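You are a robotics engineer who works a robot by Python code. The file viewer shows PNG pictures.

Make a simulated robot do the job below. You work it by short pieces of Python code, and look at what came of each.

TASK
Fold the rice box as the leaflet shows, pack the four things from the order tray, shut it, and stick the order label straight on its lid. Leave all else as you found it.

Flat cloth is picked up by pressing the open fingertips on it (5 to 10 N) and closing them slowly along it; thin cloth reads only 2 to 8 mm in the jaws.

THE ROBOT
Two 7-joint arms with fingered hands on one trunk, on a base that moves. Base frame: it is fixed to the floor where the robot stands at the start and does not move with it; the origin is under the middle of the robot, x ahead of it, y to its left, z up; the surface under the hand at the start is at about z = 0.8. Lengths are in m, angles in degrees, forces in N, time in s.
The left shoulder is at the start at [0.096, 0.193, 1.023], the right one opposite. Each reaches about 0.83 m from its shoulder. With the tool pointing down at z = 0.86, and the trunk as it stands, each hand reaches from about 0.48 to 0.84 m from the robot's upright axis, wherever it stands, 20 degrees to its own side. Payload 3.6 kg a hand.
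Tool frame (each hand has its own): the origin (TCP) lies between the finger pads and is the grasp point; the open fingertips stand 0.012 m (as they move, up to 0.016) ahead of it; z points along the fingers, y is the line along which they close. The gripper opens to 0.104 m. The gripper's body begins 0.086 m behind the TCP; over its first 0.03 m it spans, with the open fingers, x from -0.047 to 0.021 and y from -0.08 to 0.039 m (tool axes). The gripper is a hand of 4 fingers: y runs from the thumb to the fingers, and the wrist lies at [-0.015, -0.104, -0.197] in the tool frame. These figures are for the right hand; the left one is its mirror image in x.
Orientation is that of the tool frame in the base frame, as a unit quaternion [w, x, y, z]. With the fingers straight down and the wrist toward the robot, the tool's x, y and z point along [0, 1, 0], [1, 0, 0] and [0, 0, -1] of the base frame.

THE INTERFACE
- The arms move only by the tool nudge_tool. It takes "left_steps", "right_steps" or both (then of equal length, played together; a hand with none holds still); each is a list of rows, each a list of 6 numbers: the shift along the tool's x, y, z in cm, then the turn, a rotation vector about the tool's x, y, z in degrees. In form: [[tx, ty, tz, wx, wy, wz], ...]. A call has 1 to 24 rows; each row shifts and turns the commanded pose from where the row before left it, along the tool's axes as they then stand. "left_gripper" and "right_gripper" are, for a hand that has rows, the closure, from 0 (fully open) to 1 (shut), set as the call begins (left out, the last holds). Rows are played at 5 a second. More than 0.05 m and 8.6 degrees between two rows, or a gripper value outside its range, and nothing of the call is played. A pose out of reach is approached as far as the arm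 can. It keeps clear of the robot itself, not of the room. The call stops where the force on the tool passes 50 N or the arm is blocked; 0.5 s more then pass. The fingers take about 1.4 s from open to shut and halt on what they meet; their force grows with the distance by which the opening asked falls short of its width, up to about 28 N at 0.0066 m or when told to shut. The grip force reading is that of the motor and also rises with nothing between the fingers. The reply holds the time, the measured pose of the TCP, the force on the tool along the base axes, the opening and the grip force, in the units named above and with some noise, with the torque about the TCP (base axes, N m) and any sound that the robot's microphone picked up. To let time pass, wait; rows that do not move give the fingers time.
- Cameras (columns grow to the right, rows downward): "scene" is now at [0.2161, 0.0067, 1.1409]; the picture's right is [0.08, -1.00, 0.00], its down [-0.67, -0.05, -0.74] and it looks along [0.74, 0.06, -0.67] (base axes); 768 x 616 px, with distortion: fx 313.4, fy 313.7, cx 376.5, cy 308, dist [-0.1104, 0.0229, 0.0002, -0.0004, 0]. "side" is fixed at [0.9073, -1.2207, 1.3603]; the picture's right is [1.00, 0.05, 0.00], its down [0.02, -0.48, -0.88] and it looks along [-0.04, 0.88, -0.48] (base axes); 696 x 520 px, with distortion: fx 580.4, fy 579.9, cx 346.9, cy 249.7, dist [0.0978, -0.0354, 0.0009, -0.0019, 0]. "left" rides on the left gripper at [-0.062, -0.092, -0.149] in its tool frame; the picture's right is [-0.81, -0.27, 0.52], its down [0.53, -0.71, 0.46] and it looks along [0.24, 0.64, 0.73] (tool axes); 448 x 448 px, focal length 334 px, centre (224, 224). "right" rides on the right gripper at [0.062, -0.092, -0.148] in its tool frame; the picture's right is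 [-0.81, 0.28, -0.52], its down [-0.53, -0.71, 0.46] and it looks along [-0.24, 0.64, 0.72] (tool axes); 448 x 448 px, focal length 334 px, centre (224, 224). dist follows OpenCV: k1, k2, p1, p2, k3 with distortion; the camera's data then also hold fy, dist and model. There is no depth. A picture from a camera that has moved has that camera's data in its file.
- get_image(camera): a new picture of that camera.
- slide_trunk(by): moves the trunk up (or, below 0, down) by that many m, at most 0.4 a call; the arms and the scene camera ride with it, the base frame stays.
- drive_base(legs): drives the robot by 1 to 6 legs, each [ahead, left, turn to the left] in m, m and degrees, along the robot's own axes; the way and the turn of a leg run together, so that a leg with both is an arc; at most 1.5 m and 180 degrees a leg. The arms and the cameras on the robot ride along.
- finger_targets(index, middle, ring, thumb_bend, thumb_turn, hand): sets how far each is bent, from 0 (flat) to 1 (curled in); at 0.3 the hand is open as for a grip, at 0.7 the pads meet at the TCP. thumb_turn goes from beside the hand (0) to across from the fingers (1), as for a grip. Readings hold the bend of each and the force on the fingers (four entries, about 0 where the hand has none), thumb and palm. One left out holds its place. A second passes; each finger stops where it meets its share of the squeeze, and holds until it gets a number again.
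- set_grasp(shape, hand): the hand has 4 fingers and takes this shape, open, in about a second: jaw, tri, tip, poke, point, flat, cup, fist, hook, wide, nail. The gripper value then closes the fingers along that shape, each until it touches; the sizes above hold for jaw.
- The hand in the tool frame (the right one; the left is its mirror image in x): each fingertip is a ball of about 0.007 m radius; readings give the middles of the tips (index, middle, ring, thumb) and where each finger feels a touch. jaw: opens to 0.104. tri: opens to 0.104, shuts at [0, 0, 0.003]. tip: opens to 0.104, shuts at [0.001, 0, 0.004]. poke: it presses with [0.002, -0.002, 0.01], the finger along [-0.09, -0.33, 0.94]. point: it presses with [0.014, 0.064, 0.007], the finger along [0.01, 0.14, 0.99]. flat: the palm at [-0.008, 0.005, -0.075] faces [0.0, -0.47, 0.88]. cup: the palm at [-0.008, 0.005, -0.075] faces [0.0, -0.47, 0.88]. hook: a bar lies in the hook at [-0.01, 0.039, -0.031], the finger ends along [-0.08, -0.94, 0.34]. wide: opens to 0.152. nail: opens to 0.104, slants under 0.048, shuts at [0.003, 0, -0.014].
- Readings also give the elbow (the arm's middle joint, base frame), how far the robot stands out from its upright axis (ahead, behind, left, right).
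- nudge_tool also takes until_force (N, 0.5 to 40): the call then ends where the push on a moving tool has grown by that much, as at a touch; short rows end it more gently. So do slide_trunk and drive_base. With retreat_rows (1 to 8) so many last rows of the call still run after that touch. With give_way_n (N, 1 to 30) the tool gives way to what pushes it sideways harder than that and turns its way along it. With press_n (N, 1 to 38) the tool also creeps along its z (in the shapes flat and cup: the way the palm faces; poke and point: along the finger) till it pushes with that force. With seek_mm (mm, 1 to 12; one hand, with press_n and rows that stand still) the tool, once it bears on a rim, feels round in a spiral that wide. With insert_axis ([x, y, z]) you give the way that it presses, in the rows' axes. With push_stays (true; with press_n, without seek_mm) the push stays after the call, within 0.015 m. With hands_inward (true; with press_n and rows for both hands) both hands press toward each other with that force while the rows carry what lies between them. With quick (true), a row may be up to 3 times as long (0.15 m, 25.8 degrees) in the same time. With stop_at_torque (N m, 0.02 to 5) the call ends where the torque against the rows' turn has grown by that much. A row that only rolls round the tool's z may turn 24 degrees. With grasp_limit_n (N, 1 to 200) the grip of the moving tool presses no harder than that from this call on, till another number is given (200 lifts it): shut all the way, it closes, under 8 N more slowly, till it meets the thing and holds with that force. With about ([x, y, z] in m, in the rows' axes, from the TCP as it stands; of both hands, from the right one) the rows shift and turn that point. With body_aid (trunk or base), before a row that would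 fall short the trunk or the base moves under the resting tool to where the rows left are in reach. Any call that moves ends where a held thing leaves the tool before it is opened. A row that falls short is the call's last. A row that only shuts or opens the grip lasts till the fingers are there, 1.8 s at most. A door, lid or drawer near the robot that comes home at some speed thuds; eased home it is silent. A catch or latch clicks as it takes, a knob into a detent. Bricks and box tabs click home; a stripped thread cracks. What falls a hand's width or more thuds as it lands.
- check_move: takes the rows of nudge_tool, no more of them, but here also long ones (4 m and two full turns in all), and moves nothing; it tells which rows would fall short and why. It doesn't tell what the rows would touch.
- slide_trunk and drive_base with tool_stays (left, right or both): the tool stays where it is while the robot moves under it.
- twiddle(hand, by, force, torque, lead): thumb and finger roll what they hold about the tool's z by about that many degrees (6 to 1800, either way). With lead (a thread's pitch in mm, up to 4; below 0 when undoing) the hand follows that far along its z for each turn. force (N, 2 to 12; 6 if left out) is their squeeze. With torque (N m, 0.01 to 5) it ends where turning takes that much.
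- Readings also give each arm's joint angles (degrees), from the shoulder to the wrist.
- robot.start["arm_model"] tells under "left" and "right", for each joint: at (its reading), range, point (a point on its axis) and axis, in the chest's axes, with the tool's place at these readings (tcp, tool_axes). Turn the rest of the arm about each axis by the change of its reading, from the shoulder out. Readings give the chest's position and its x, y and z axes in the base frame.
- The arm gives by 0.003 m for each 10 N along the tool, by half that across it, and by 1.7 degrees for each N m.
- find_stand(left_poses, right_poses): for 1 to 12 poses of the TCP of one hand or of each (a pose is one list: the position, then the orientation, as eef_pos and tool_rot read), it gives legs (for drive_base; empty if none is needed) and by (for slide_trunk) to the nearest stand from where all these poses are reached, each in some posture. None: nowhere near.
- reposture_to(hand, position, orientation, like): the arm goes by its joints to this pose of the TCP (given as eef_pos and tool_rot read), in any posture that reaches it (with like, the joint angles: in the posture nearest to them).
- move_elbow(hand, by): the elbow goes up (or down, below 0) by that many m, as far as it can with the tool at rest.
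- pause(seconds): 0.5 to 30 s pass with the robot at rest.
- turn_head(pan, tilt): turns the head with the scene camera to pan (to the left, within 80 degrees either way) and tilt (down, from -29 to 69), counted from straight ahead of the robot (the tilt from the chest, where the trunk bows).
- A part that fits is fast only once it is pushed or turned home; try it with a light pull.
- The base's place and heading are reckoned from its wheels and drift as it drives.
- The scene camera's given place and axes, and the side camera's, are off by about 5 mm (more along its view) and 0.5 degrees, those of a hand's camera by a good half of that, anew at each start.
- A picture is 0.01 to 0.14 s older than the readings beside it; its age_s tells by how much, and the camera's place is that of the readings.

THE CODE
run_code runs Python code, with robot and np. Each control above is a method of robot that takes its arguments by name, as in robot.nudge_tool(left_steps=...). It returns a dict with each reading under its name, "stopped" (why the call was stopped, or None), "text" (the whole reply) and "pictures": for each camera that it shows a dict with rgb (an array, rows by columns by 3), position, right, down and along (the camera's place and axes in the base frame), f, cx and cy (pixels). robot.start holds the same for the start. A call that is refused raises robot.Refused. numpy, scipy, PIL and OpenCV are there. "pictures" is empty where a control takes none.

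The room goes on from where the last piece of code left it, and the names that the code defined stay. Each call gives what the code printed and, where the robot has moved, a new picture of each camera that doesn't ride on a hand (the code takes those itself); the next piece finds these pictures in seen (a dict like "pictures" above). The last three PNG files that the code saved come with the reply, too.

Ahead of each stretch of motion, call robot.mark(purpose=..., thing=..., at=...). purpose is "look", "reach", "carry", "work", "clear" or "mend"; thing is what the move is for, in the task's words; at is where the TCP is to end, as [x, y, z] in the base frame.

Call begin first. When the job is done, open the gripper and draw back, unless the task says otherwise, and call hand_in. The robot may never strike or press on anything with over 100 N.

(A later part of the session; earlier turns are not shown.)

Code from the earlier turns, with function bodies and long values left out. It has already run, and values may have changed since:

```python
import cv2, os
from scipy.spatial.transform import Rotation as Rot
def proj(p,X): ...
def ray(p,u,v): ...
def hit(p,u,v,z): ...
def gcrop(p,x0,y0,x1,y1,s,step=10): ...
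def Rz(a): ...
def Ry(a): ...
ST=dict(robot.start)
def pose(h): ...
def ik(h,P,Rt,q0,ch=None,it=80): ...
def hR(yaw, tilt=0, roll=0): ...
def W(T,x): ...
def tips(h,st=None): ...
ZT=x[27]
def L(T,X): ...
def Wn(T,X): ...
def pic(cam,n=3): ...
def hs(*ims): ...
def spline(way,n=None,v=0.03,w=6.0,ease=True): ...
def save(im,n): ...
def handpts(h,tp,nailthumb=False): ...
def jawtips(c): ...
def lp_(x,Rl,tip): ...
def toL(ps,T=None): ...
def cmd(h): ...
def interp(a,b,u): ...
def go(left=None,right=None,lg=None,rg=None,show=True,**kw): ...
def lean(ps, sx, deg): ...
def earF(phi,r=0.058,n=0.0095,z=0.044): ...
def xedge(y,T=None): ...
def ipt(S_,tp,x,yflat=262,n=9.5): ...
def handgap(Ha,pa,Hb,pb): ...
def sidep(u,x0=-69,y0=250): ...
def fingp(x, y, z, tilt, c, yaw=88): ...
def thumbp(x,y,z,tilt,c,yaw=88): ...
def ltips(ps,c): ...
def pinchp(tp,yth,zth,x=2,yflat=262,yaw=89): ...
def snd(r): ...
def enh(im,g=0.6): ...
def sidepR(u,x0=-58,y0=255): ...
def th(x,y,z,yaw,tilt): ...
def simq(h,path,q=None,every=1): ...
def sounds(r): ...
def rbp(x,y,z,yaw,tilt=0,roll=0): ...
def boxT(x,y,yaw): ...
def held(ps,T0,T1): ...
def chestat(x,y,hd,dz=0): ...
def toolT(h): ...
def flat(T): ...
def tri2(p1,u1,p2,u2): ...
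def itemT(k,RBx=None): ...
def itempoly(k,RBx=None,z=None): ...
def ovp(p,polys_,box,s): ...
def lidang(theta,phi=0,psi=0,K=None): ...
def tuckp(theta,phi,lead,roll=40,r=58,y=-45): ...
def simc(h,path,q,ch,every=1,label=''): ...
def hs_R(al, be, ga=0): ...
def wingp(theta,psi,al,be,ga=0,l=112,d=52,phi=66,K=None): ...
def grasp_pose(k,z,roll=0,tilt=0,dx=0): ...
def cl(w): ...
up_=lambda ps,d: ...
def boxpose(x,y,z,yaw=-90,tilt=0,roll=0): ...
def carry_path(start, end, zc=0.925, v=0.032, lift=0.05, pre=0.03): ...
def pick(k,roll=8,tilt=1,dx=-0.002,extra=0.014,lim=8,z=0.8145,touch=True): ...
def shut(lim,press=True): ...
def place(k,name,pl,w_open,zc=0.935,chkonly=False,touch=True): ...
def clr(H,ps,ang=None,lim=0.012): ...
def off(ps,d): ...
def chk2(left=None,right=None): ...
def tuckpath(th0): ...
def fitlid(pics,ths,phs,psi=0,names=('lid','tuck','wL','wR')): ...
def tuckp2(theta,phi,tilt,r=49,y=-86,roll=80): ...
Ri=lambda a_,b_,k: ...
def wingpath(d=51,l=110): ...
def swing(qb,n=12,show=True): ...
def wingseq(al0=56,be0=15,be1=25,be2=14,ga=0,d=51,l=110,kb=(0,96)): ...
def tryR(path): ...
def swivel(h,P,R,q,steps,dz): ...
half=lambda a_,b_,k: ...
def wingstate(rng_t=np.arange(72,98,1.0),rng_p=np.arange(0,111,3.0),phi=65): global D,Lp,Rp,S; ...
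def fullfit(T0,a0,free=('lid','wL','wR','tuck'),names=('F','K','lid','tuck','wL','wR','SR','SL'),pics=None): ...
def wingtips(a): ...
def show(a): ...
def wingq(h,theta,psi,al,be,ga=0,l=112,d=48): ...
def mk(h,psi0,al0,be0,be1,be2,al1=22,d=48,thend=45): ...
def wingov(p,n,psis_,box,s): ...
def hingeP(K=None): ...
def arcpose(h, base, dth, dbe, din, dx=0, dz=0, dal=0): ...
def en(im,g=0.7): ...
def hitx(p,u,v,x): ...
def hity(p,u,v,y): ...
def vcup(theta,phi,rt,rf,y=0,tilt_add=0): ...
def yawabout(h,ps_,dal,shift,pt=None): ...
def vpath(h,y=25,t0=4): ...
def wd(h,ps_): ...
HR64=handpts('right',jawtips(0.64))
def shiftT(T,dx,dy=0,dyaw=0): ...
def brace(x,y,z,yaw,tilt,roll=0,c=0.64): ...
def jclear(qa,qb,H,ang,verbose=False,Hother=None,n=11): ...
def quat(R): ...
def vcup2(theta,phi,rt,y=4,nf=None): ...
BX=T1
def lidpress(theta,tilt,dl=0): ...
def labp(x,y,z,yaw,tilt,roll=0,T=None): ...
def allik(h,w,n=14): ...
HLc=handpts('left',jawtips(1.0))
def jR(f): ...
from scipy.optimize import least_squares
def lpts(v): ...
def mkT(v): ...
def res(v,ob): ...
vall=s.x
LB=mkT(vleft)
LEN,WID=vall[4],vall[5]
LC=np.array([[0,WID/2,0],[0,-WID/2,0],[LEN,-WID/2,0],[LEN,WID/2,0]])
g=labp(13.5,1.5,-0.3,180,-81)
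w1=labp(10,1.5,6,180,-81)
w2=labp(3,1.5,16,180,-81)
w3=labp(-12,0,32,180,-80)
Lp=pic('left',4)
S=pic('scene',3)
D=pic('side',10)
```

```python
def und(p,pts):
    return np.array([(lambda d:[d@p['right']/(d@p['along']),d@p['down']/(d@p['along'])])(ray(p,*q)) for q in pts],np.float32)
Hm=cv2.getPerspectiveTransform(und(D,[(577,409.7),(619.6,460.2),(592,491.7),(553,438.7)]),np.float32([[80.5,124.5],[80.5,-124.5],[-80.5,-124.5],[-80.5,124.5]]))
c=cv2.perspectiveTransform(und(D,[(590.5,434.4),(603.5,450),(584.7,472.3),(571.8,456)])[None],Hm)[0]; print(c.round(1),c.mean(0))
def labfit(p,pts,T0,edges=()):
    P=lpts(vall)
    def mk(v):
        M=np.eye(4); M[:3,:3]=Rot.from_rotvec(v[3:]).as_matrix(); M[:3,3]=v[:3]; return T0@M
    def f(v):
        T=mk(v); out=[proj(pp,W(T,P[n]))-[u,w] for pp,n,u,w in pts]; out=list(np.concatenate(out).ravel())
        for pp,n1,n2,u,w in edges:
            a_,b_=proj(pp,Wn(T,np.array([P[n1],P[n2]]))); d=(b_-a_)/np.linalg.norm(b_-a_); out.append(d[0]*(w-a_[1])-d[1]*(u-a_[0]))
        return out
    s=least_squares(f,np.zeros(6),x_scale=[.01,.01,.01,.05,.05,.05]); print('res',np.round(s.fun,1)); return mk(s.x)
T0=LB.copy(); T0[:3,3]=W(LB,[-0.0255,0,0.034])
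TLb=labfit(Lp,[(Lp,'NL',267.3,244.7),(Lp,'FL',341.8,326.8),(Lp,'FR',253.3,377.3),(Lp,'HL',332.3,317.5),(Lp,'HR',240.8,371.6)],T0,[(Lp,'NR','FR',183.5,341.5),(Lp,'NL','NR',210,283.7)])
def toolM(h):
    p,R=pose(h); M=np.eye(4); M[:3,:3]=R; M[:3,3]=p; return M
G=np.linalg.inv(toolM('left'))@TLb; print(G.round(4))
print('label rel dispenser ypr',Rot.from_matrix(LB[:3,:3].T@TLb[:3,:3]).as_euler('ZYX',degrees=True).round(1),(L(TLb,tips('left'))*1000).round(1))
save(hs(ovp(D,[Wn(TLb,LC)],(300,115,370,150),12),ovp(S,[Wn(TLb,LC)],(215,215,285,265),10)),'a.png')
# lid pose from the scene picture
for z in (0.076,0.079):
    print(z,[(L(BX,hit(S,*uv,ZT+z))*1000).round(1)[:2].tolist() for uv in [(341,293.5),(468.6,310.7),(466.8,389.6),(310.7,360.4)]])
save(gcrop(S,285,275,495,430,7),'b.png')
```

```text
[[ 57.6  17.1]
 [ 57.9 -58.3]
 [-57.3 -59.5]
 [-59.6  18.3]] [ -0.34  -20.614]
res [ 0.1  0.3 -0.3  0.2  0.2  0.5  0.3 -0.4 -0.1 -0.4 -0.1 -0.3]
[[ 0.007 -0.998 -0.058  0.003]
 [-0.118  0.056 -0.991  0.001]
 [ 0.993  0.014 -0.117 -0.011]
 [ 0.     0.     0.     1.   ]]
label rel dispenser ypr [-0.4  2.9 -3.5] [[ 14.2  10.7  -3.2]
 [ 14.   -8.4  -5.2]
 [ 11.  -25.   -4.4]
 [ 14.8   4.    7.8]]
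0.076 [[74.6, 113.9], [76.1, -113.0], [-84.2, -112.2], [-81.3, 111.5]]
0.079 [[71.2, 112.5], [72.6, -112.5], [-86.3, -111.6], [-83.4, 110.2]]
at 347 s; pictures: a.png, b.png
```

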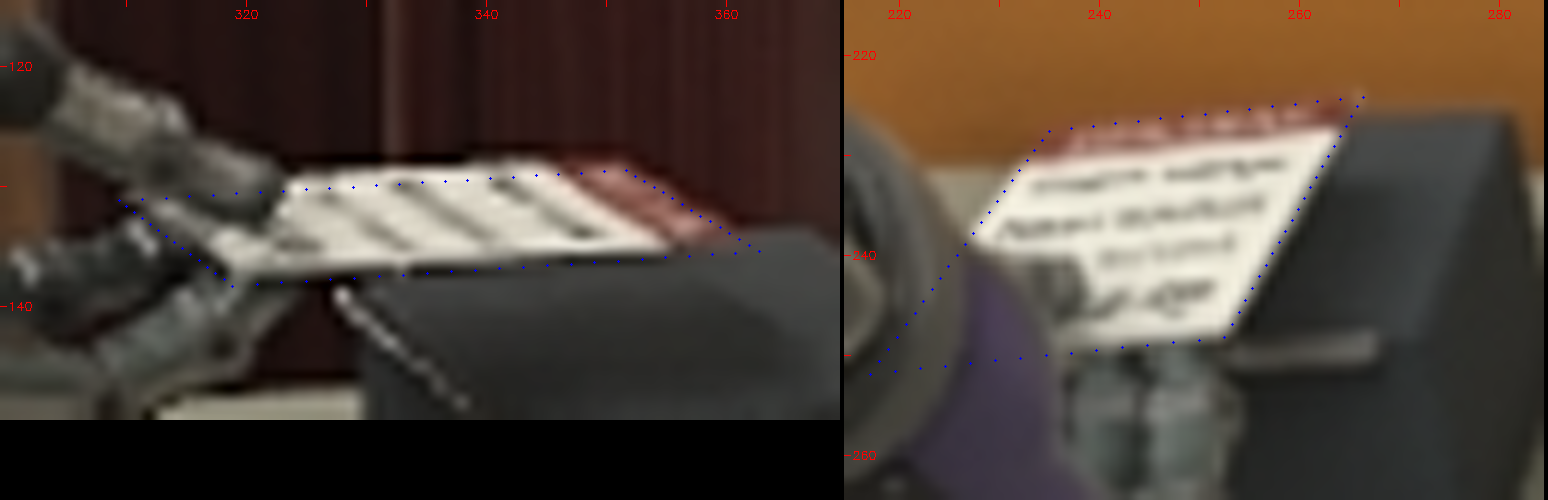

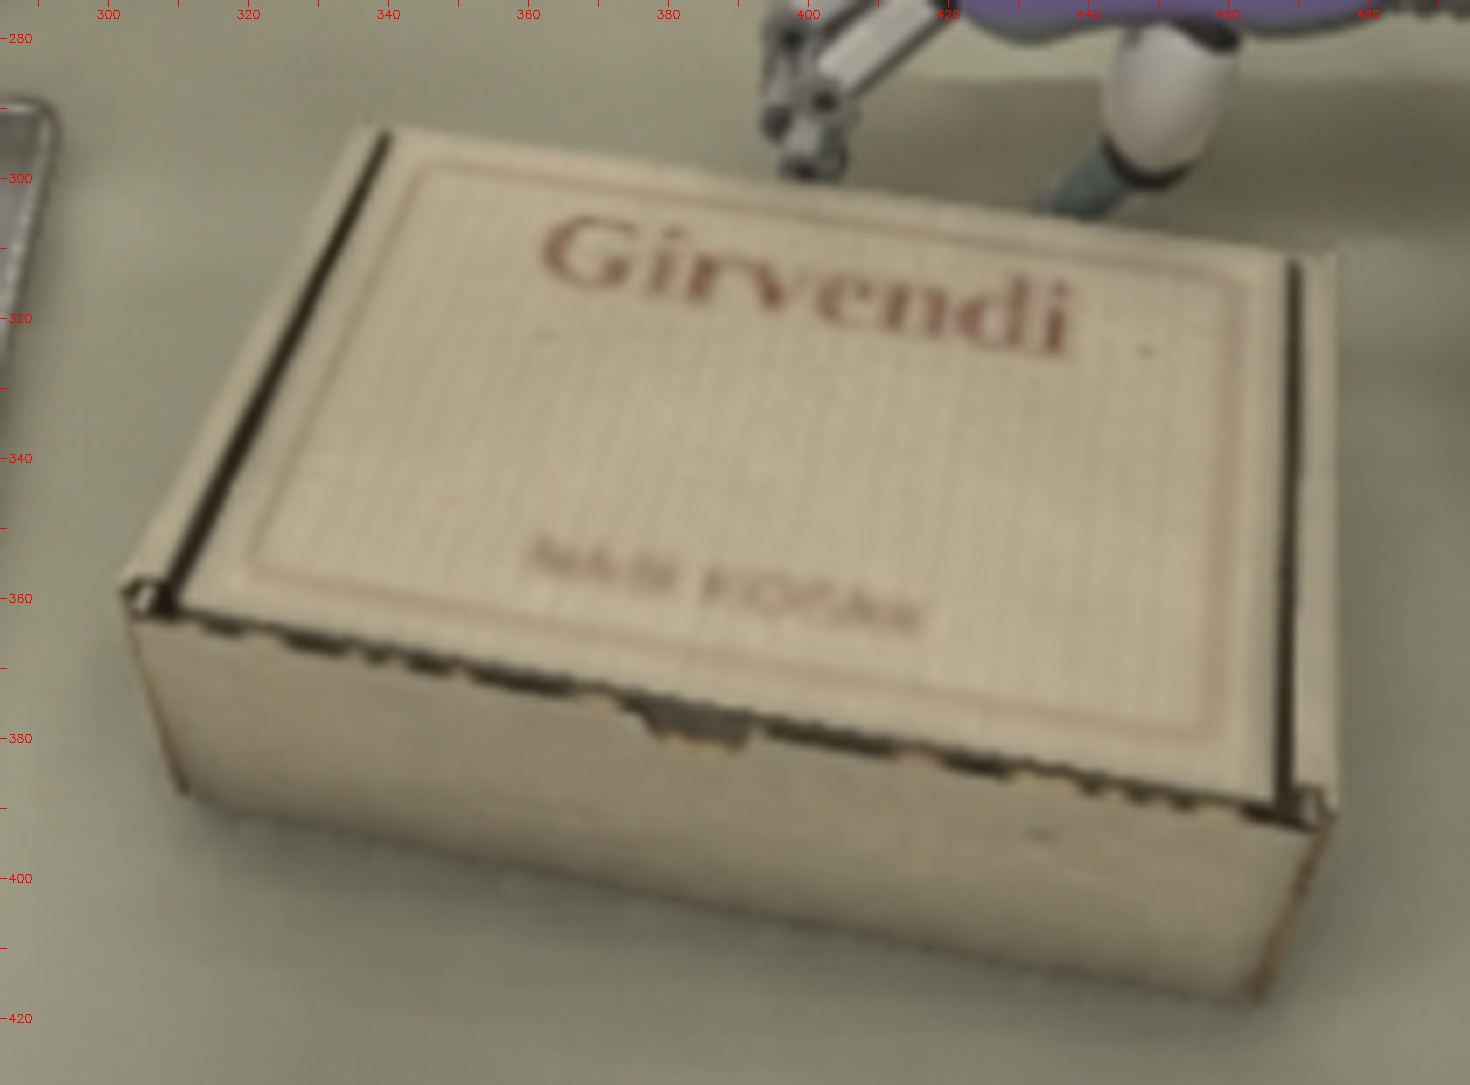

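```python
LID=BX@np.block([[Ry(-2.0),np.array([[-0.003],[0],[0.075]])],[np.zeros((1,3)),np.ones((1,1))]])   # lid top, origin at its middle
print((L(BX,W(LID,[0.077,0,0]))*1000).round(1),(L(BX,W(LID,[-0.077,0,0]))*1000).round(1))
def labT(pitch,h=0,dx=0,dy=0,dyaw=0):
    # label pose: far edge at its target on the lid (+h mm), near edge raised by pitch (relative to the lid)
    R=Rz(dyaw)@Ry(pitch); M=np.eye(4); M[:3,:3]=R; M[:3,3]=np.array([LEN/2+dx/1000,-0.0206+dy/1000,h/1000])-R@[LEN,0,0]; return LID@M
def toolfor(T): M=T@np.linalg.inv(G); return (M[:3,3],M[:3,:3])
PIT=22
hovL=toolfor(labT(PIT,22,-2)); fin=toolfor(labT(PIT,0))
p0=pose('left')
way=[(W(BX,[0.035,0.30,0.145]),interp(p0,hovL,0.15)[1]),(W(BX,[-0.035,0.12,0.165]),interp(p0,hovL,0.65)[1]),hovL]
rw=[brace(93,5,92,91,18),brace(88,5,120,86,4),brace(76,5,122,84,0)]
chk2(way+[fin],rw+[brace(46,5,92,84,0)])
ang={**lidang(-2,90,89,K=90)}; BXs=shiftT(BX,-3)
pl=spline([p0]+way,n=18); pr=[pose('right')]*6+spline([pose('right')]+rw,n=10); pr+=[pr[-1]]*2
q=np.array(ST['left_joint angles'])
for i,(w,wr_) in enumerate(zip(pl+[fin],pr+[brace(46,5,92,84,0)])):
    q,e,a_=ik('left',*w,q,it=25); M=np.eye(4); M[:3,:3]=w[1]; M[:3,3]=w[0]; C=L(BX,Wn(M@G,LC))*1000
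    if i%2==0 or i>16: print(i,q.round(),(L(BX,w[0])*1000).round(),'label low',C[:,2].min().round(),clr(HLc,w,ang,0.03),clr(HR64,wr_,ang,0.02),handgap(HLc,w,HR64,wr_)[2])
print(clr(handpts('left',jawtips(0.88)),fin,ang,0.03))
```

```text
[74.   0.  77.7] [-80.   -0.   72.3]
every row is in reach
left fingertips at the last pose, as now bent (base frame): [[0.65, -0.191, 0.913], [0.651, -0.209, 0.912], [0.651, -0.226, 0.913], [0.655, -0.197, 0.923]]
right fingertips at the last pose, as now bent (base frame): [[0.735, -0.164, 0.895], [0.752, -0.163, 0.895], [0.768, -0.162, 0.899], [0.743, -0.215, 0.896]]
0 [ 117.   57.  -96.   88.   54.  -49. -127.] [122. 359. 111.] label low 104.0 {} {'idxD-K': -4, 'idxM-K': -4, 'idxD-lid': -3, 'idxM-lid': -3} 275
2 [ 117.   63.  -93.  101.   52.  -56. -124.] [ 83. 341. 127.] label low 118.0 {} {'idxD-K': -4, 'idxM-K': -4, 'idxD-lid': -3, 'idxM-lid': -3} 268
4 [ 116.   67.  -90.  112.   51.  -62. -120.] [ 46. 313. 141.] label low 131.0 {} {'idxD-K': -4, 'idxM-K': -4, 'idxD-lid': -3, 'idxM-lid': -3} 257
6 [ 116.   67.  -87.  121.   52.  -70. -117.] [ 17. 271. 151.] label low 137.0 {} {'idxD-K': 0, 'idxD-lid': 1, 'thP-K': 4, 'thD-K': 5} 239
8 [ 117.   62.  -85.  129.   55.  -80. -111.] [-10. 212. 159.] label low 141.0 {} {'thD-K': 10, 'thD-lid': 11, 'idxD-K': 12, 'idxD-lid': 12} 203
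10 [ 119.   53.  -85.  133.   58.  -88. -104.] [-30. 148. 164.] label low 141.0 {} {'thD-K': 17, 'thD-lid': 17} 157
12 [122.  43. -87. 132.  61. -92. -97.] [-39.  91. 163.] label low 136.0 {} {} 124
14 [124.  34. -90. 130.  64. -92. -92.] [-44.  43. 154.] label low 123.0 {} {} 105
16 [125.  26. -92. 126.  65. -91. -89.] [-47.   2. 141.] label low 107.0 {} {} 102
17 [125.  23. -94. 124.  66. -91. -88.] [-47. -18. 135.] label low 99.0 {} {} 104
18 [124.  22. -96. 123.  62. -89. -87.] [-44. -18. 113.] label low 77.0 {'idxP-F': 10, 'idxM-F': 10, 'idxD-lid': 12, 'idxM-lid': 12} {'midD-lid': 4, 'thD-lid': 5, 'idxD-lid': 5, 'ringD-lid': 8} 74
{'idxM-F': 7, 'idxP-F': 8, 'idxD-lid': 8, 'idxM-lid': 8}
at 347 s; pictures: scene, side
```

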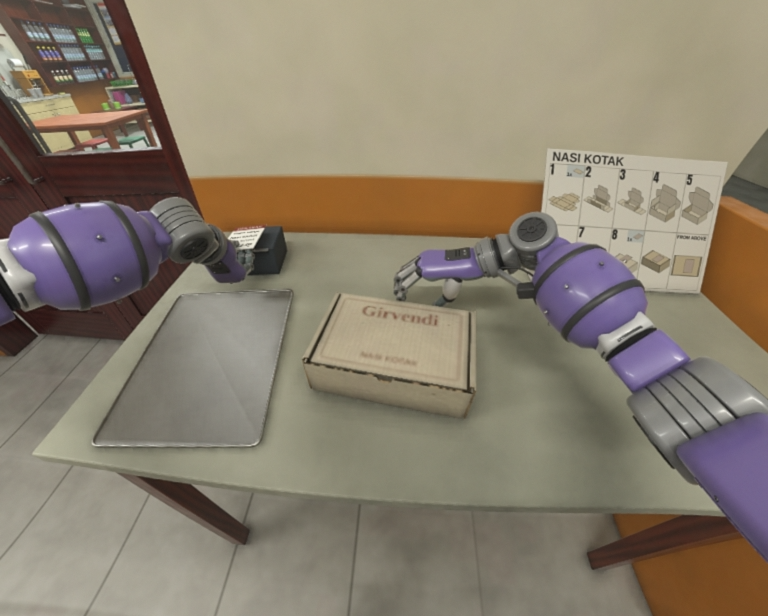

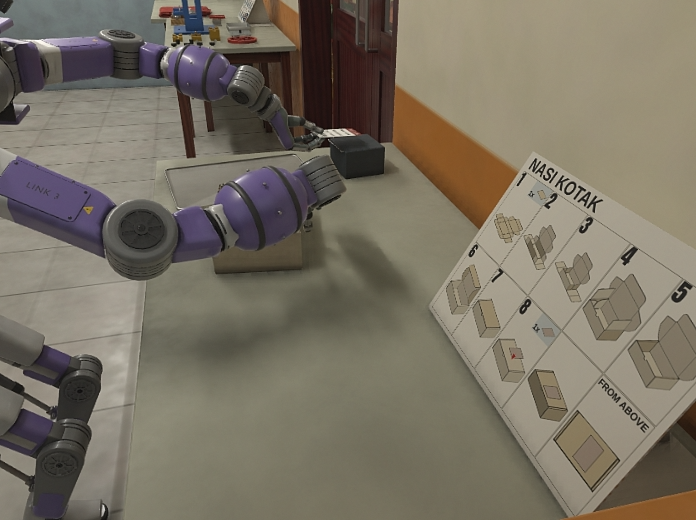

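```python
rw=[brace(93,6,72,92,21),brace(95,5,98,90,15),brace(88,5,122,86,4),brace(78,5,126,84,0)]
pr=[pose('right')]*5+spline([pose('right')]+rw,n=12); pr+=[pr[-1]]
robot.mark(purpose='carry',thing='order label',at=fin[0].tolist())
r=go(pl,pr)
print(ST['left_fingertips'],ST.get('left_touch'),ST['left_finger_force'])
Lp=pic('left',4); D=pic('side',3); S=pic('scene',3); Rp=pic('right',4)
TLb=toolM('left')@G
LIDC=np.array([[77,112,0],[77,-112,0],[-77,-112,0],[-77,112,0]])/1000
tg=Wn(labT(0),LC)
save(hs(ovp(Lp,[Wn(TLb,LC),Wn(LID,LIDC)],(0,0,448,448),2),ovp(Rp,[Wn(TLb,LC),Wn(LID,LIDC)],(0,0,448,448),2)),'a.png')
save(ovp(S,[Wn(TLb,LC),Wn(LID,LIDC)],(285,255,495,430),6),'b.png')
```

```text
t=350.7 stopped: None | left joints allow a turn about the tool's z of: [120.0, -180.0] right joints allow a turn about the tool's z of: [170.0, -40.0]
  left [ 0.645 -0.2    0.939] F [-0.8, 0.1, 0.9] open 0.0 ff [10.6, 2.8, 0.7, 0.0, 13.3, 0.0] q [124, 22, -93, 123, 65, -91, -88]
  right [ 0.774 -0.185  0.933] F [0.4, 0.0, -0.8] open 0.0379 ff [0.1, 0.0, 0.0, 0.0, 0.0, 0.0] q [103, 20, -55, 69, 84, -79, -35]
[[-0.0025, 0.0023, 0.0033], [0.0109, 0.0034, 0.0036], [0.027, 0.0017, -0.0004], [0.001, -0.0075, 0.003]] [[-0.0019, -0.0021, 0.0025], [0.0097, -0.0025, 0.0028], [0.0267, -0.0044, -0.0012], [0.002, -0.0024, 0.0033]] 14.1
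at 351 s; pictures: scene, side, a.png, b.png
```

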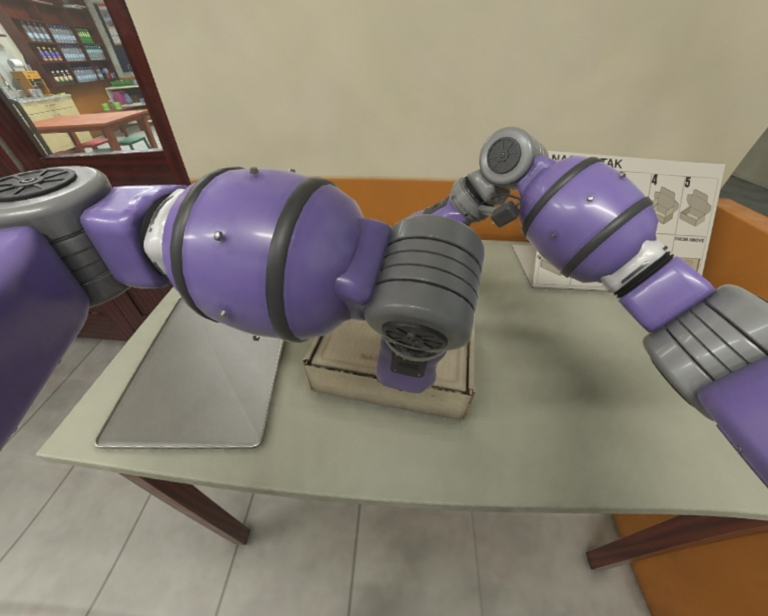

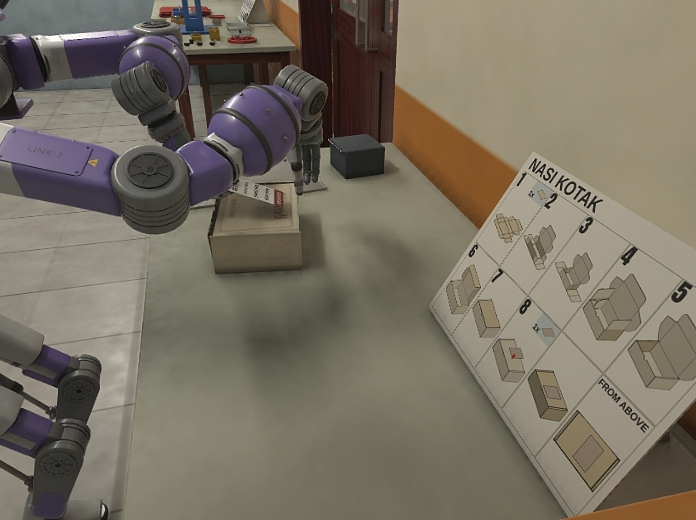

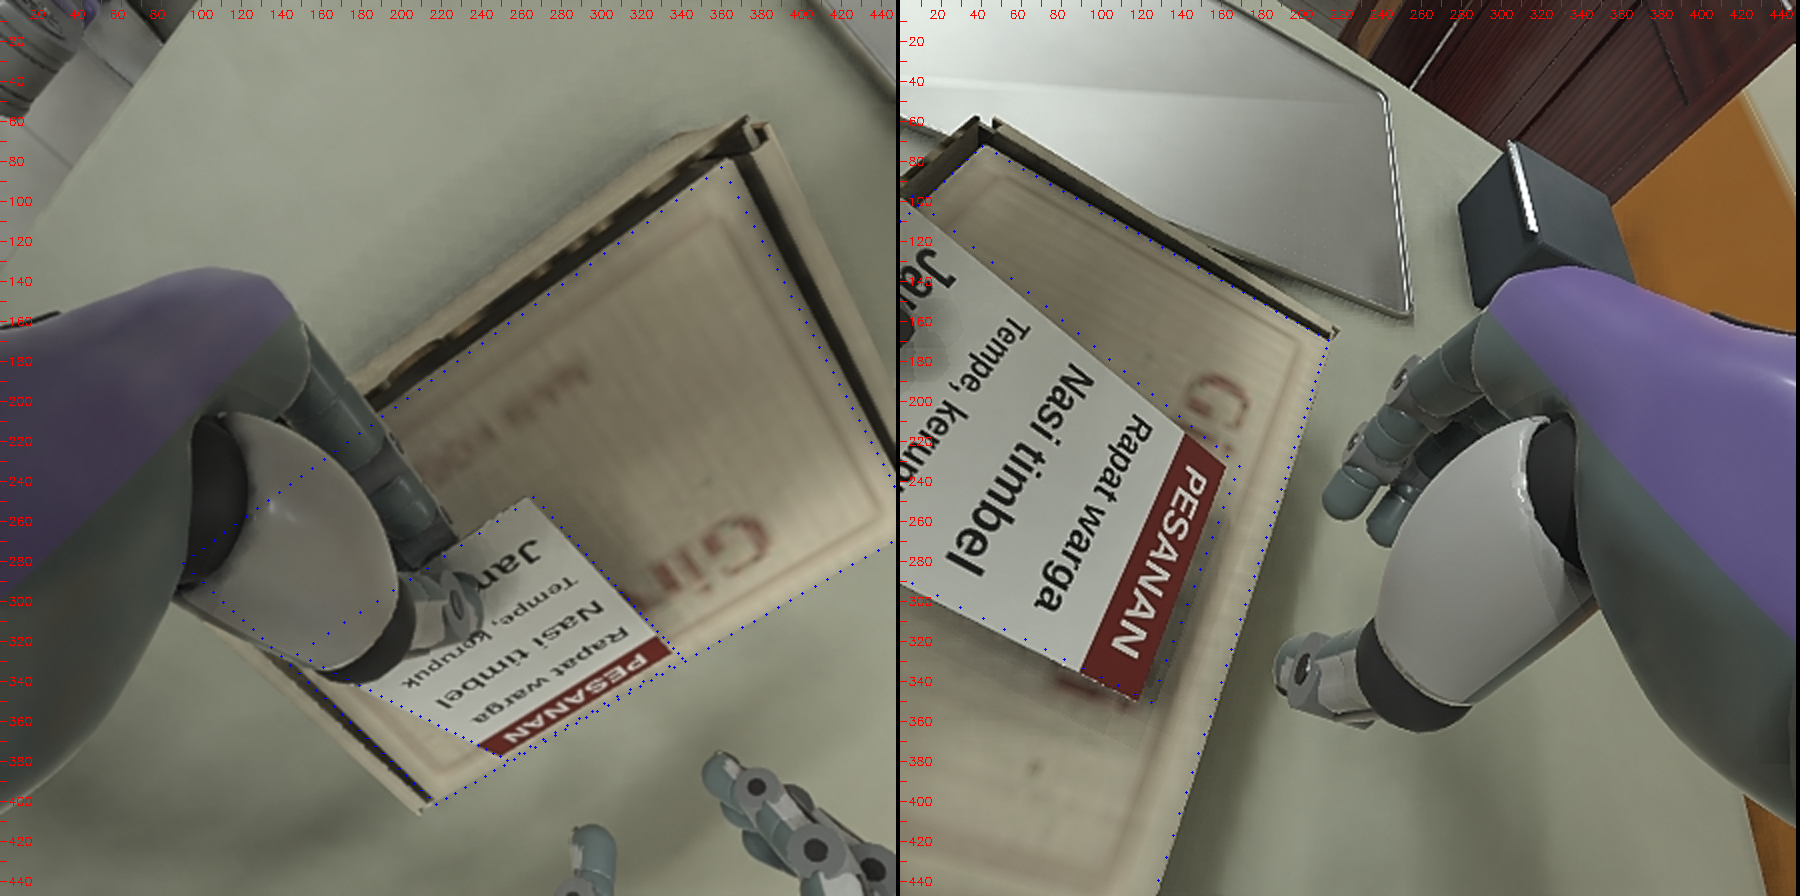

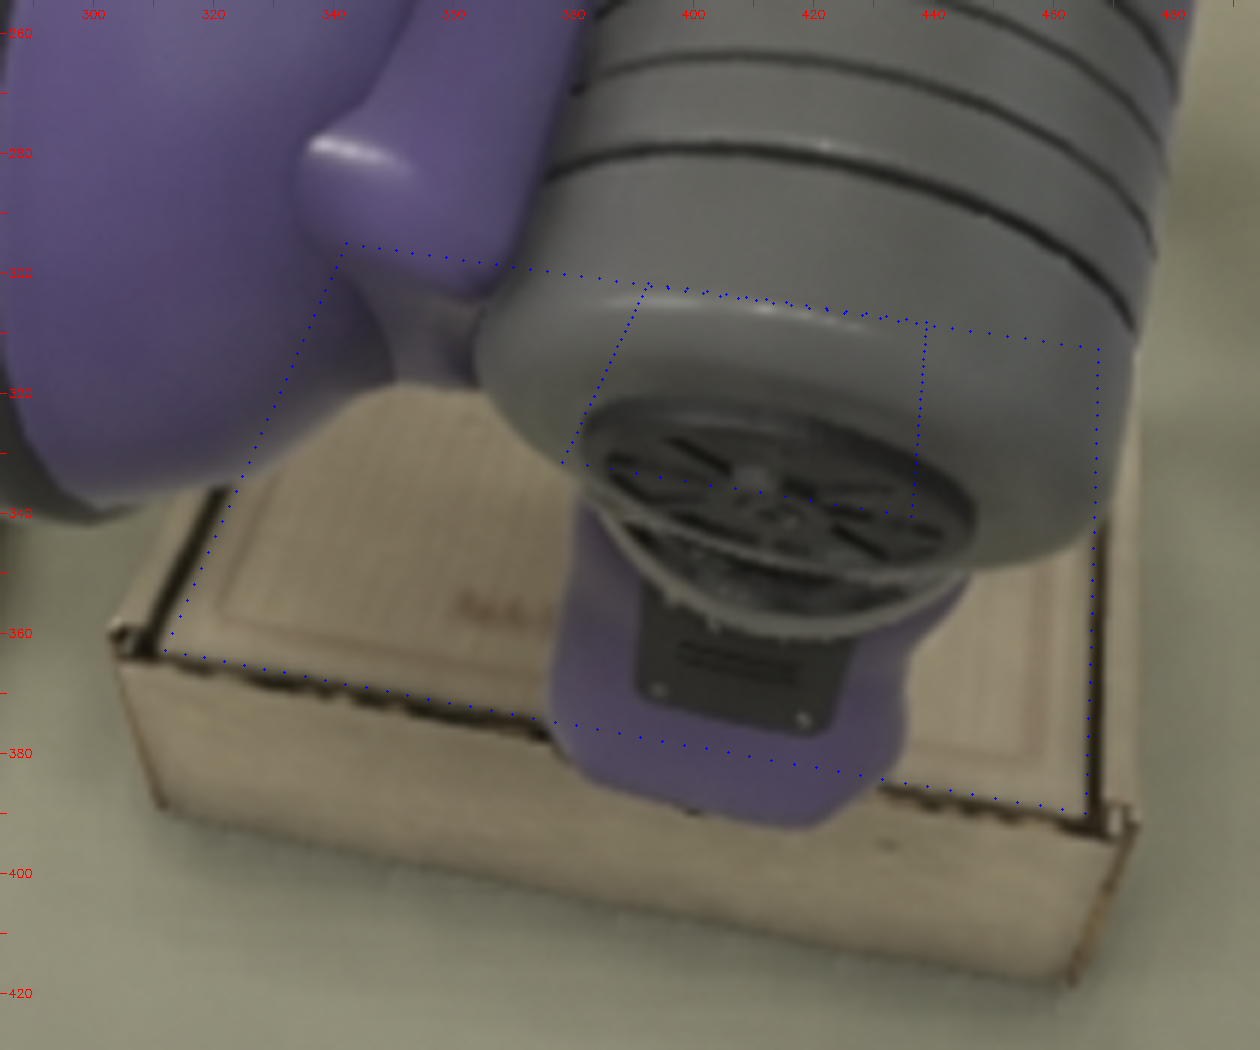

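```python
save(gcrop(Lp,160,235,360,420,7),'a.png')
save(gcrop(Rp,0,50,230,448,4),'b.png')
save(hs(gcrop(Lp,335,50,448,150,8),gcrop(Rp,80,205,190,365,6)),'c.png')
```

```text
at 351 s; pictures: a.png, b.png, c.png
```

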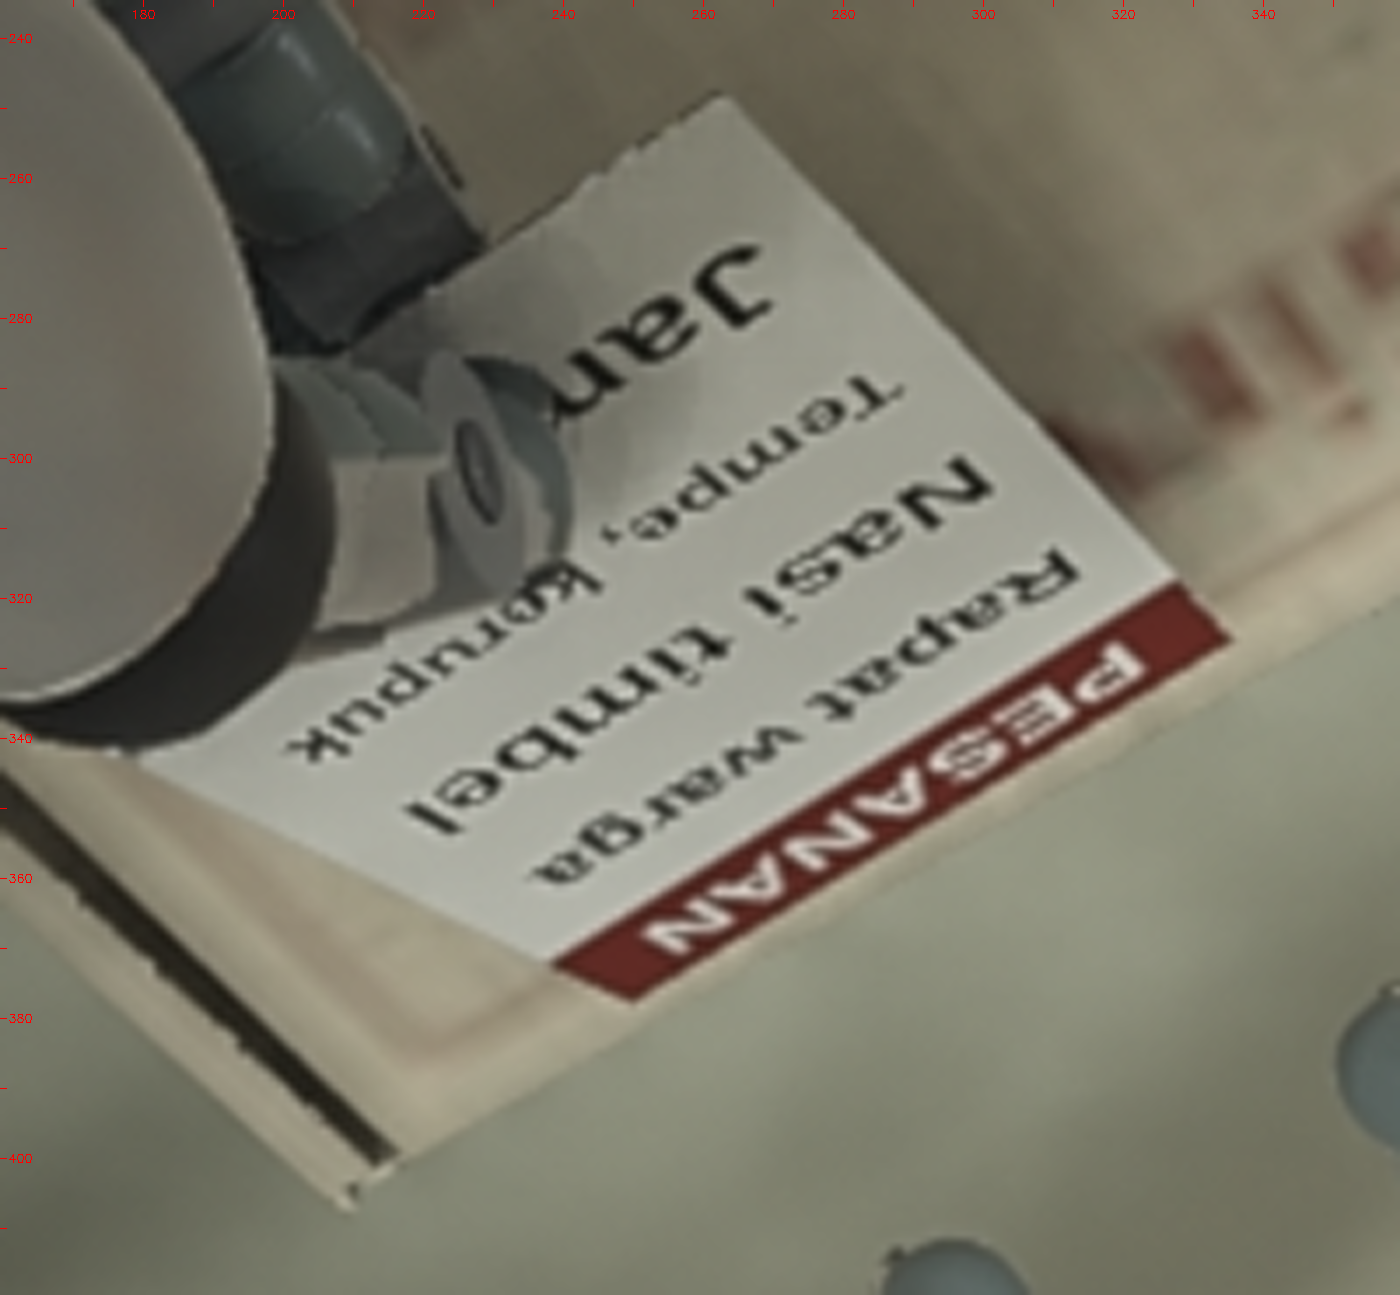

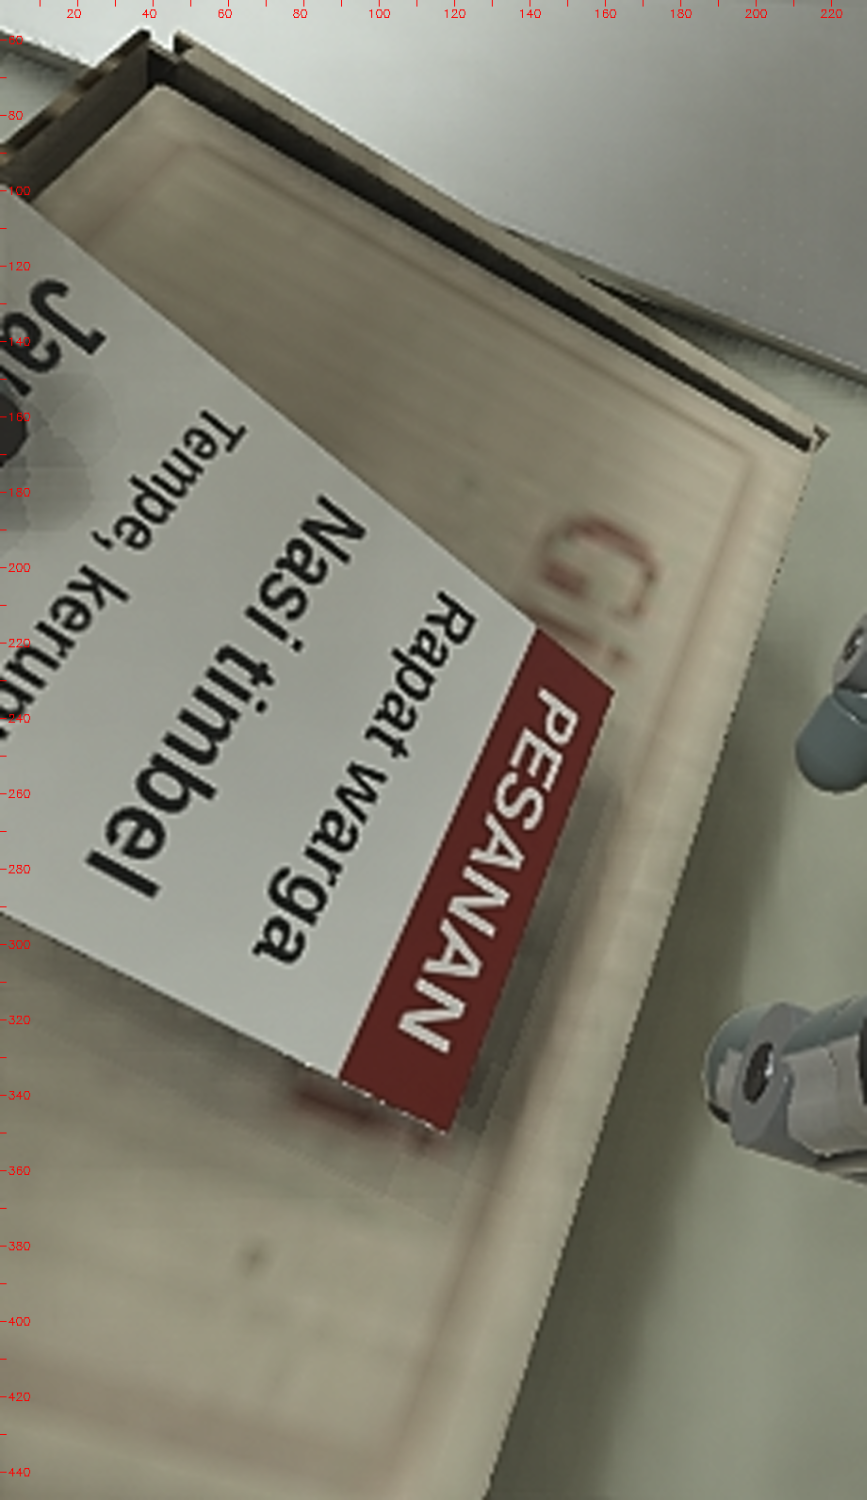

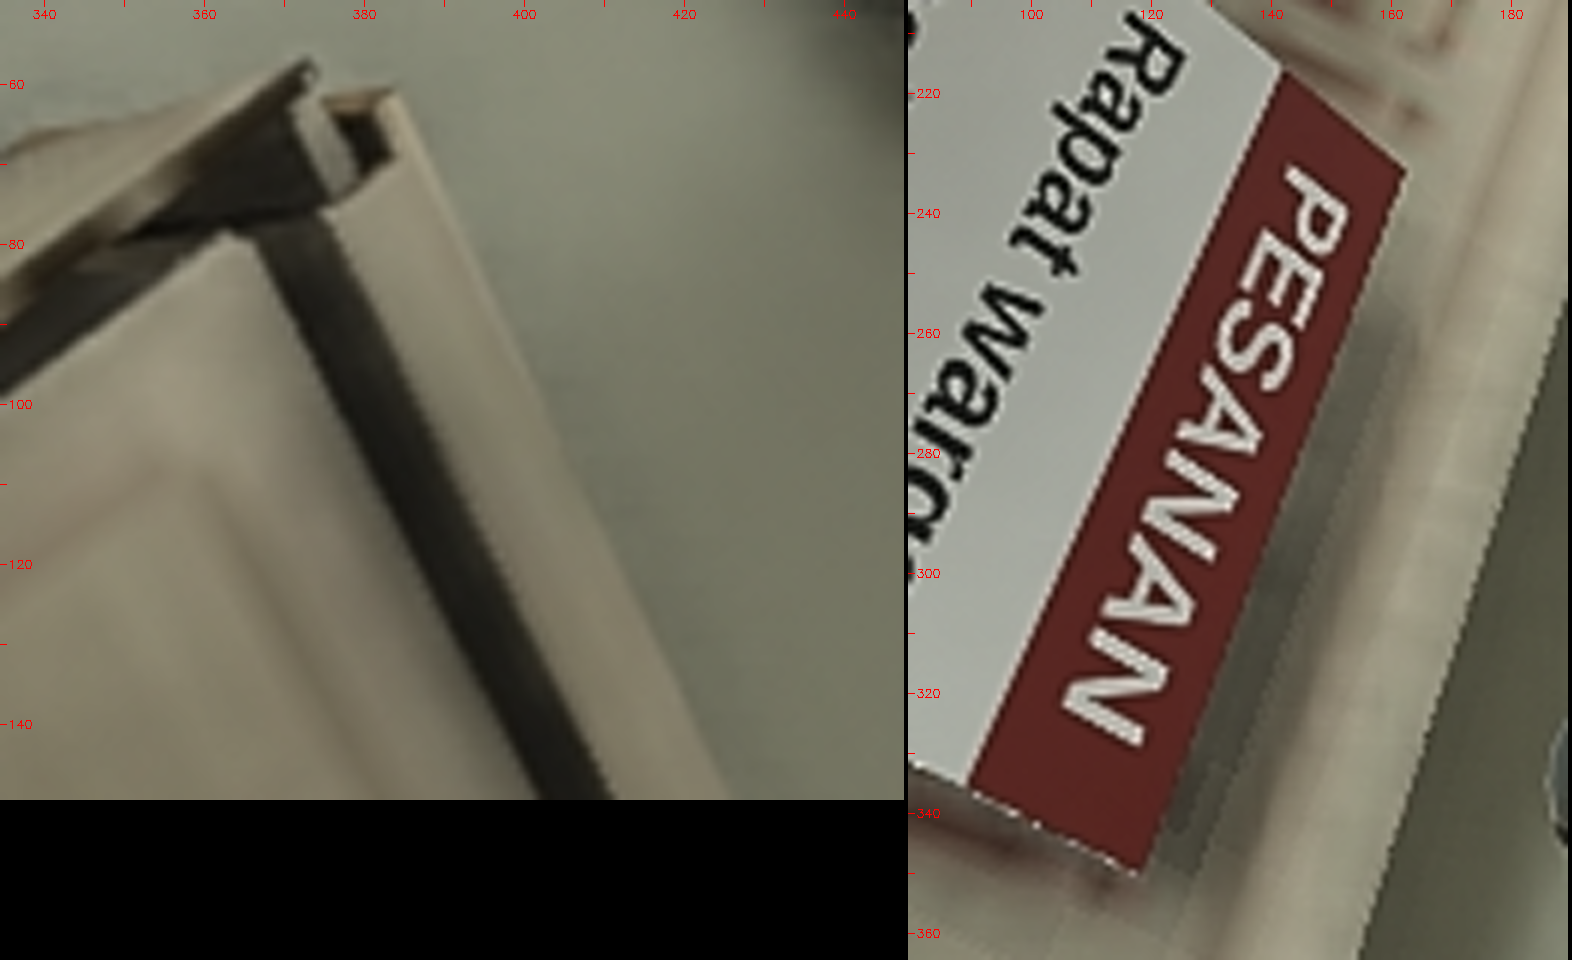

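```python
def dT(v):
    M=np.eye(4); M[:3,:3]=Rot.from_rotvec(v[3:6]).as_matrix(); M[:3,3]=v[:3]; return M
def camshift(p,v,c):
    R=Rot.from_rotvec(v[3:6]).as_matrix(); q=dict(p); q['position']=c+R@(p['position']-c)+v[:3]
    for k in ('right','down','along'): q[k]=R@p[k]
    return q
def joint(pts,edges,TL0,TD0,dims0=(0.156,0.226)):
    def unpack(v):
        ln,w=v[18:20]; P={k:W(TL0@dT(v[:6]),x) for k,x in lpts(vall).items()}
        Td=TD0@dT(v[6:12]); P.update({k:W(Td,x) for k,x in {'fl':[-ln/2,w/2,0],'fr':[-ln/2,-w/2,0],'bl':[ln/2,w/2,0],'br':[ln/2,-w/2,0]}.items()})
        return P,{'L':Lp,'R':camshift(Rp,v[12:18],TD0[:3,3])}
    def f(v):
        P,C=unpack(v); out=[]
        for c,n,u,w in pts: out+=list(np.ravel(proj(C[c],P[n]))-[u,w])
        for c,n1,n2,u,w in edges:
            nrm=np.cross(P[n1]-C[c]['position'],P[n2]-C[c]['position']); out.append(334*ray(C[c],u,w)@nrm/np.linalg.norm(nrm))
        return out+list(v[12:15]/0.004)+list(v[15:18]/0.012)+[v[8]/0.003,v[9]/0.006,(v[18]-dims0[0])/0.003,(v[19]-dims0[1])/0.002]
    s=least_squares(f,np.r_[np.zeros(18),dims0],x_scale=[.01]*3+[.05]*3+[.01]*3+[.05]*3+[.01]*3+[.05]*3+[.01,.01]); print('res',np.round(s.fun,1)); print('cam',s.x[12:18].round(4),'dims',s.x[18:].round(4))
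    return TL0@dT(s.x[:6]),TD0@dT(s.x[6:12])
pts=[('L','NL',262.8,247.8),('L','FL',335.8,325.8),('L','FR',250,377.7),('L','HL',328,317.3),('L','HR',238,372.4),
     ('R','FL',162.7,233),('R','FR',118,350.5),('R','HL',142,215.7),('R','HR',89.3,335.7),
     ('L','fl',364.8,77.5),('L','br',216.5,399.3),('R','fl',42,71.7),('R','bl',214.5,169.5)]
edges=[('L','NR','FR',190,348.8),('L','NL','NR',228,270),('R','NL','FL',0,97),('R','NR','FR',0,291.5),
       ('L','fl','fr',335,98.5),('L','fl','fr',190,207),('L','fl','bl',401.5,149),('L','fr','br',160,343.8),('L','bl','br',356,322),('L','bl','br',446,271.5),
       ('R','fl','fr',9,102.5),('R','bl','br',128.3,447),('R','bl','br',154,364)]
TLb,LID2=joint(pts,edges,toolM('left')@G,LID)
def rel(Ta,Tb):
    M=np.linalg.inv(Ta)@Tb; return (M[:3,3]*1000).round(1),Rot.from_matrix(M[:3,:3]).as_euler('ZYX',degrees=True).round(2)
print('lid change',rel(LID,LID2)); print('label in lid',rel(LID2,TLb),(L(LID2,Wn(TLb,LC))*1000).round(1))
G2=np.linalg.inv(toolM('left'))@TLb; print('creep',rel(G,G2),(L(TLb,tips('left'))*1000).round(1))
```

```text
res [-0.2 -0.5  0.9  0.1 -0.3  0.1 -0.2 -0.8 -1.3 -0.7  0.6  0.3  1.3  0.3 -0.1 -0.3 -0.8 -0.2 -0.   0.5  1.5  0.8 -0.3  0.1  0.2  0.2 -0.5  0.7 -0.1  0.   0.9
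 -1.1  0.4 -0.5 -0.2 -0.6 -0.1 -0.6 -0.3  0.  -0.1  0.4 -0.   0.  -0.3 -0.6  0.7  0.3  0.9]
cam [ 0.    -0.001  0.001 -0.001  0.001 -0.004] dims [0.157 0.228]
lid change (array([ 0.2,  1.6, -1.9]), array([-0.24,  0.24,  0.23]))
label in lid (array([-55.1, -25.6,  69.3]), array([-0.08, 23.38, -1.1 ])) [[-55.4  13.   68.6]
 [-54.9 -64.3  70. ]
 [ 52.3 -64.4  23.6]
 [ 51.8  12.8  22.3]]
creep (array([-2.1, -1. ,  0.5]), array([-0.14,  1.24, -0.75])) [[ 16.1   6.7  -3. ]
 [ 16.4  -6.6  -5.1]
 [ 12.8 -22.9  -4.2]
 [ 16.8   2.5   6.5]]
at 351 s; pictures: none, as the robot has not moved
```

```python
LID=LID2; G=G2
def rtack(x,y,z,yaw=84,tilt=0,roll=0):
    tp=np.array(ST['right_fingertips']); return lp_(W(LID,np.array([x,y,z])/1000),LID[:3,:3]@hR(yaw,tilt,roll),tp[0])
PIT=22
l1=toolfor(labT(PIT,10,-1)); l2=toolfor(labT(PIT,1.2))
r1=rtack(58,5,42); r2=rtack(48,5,24,tilt=1)
M=np.eye(4); print((L(LID,r2[0]+np.array(ST['right_fingertips'])@r2[1].T)*1000).round(1), clr(HLc,l2,ang,0.03),handgap(HLc,l2,HR64,r2))
robot.mark(purpose='carry',thing='order label',at=l2[0].tolist())
pl=spline([pose('left'),l1,l2],n=5); pr=spline([pose('right'),r1,r2],n=5)
r=go(pl,pr)
print(ST['left_fingertips'])
Lp=pic('left',4); D=pic('side',3); Rp=pic('right',4)
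TLb=toolM('left')@G; LIDC=np.array([[78.5,114,0],[78.5,-114,0],[-78.5,-114,0],[-78.5,114,0]])/1000
print((L(LID,Wn(TLb,LC))*1000).round(1),(L(LID,tips('right'))*1000).round(1))
save(hs(ovp(Lp,[Wn(TLb,LC),Wn(LID,LIDC)],(0,0,448,448),2),ovp(Rp,[Wn(TLb,LC),Wn(LID,LIDC)],(0,0,448,448),2)),'a.png')
save(gcrop(D,195,160,320,280,10),'b.png')
```

```text
[[ 48.    5.   24. ]
 [ 64.7   4.6  24.5]
 [ 80.2   3.1  27.7]
 [ 48.1 -46.   24.5]] {'idxP-F': 8, 'idxM-F': 8, 'idxD-lid': 10, 'idxM-lid': 10} (np.str_('thD'), np.str_('thP'), 70)
t=352.0 stopped: None | left joints allow a turn about the tool's z of: [110.0, -170.0] right joints allow a turn about the tool's z of: [100.0, -70.0]
  left [ 0.65  -0.192  0.914] F [0.1, 0.4, 0.5] open 0.0 ff [10.4, 2.8, 0.7, 0.0, 13.4, 0.0] q [123, 23, -96, 123, 61, -90, -89]
  right [ 0.739 -0.185  0.905] F [-0.7, 0.2, -0.7] open 0.0379 ff [0.0, 0.0, 0.1, 0.0, 0.0, 0.0] q [98, 25, -56, 84, 82, -75, -28]
[[-0.0025, 0.0023, 0.0033], [0.0109, 0.0034, 0.0036], [0.027, 0.0017, -0.0004], [0.001, -0.0075, 0.003]]
[[-49.2  20.5  43.1]
 [-49.5 -56.8  43.3]
 [ 58.8 -57.2  -0.5]
 [ 59.   20.   -0.7]] [[ 47.9   6.6  23.5]
 [ 64.5   6.2  23.9]
 [ 80.1   4.7  27.1]
 [ 48.  -44.4  24. ]]
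at 352 s; pictures: scene, side, a.png, b.png
```

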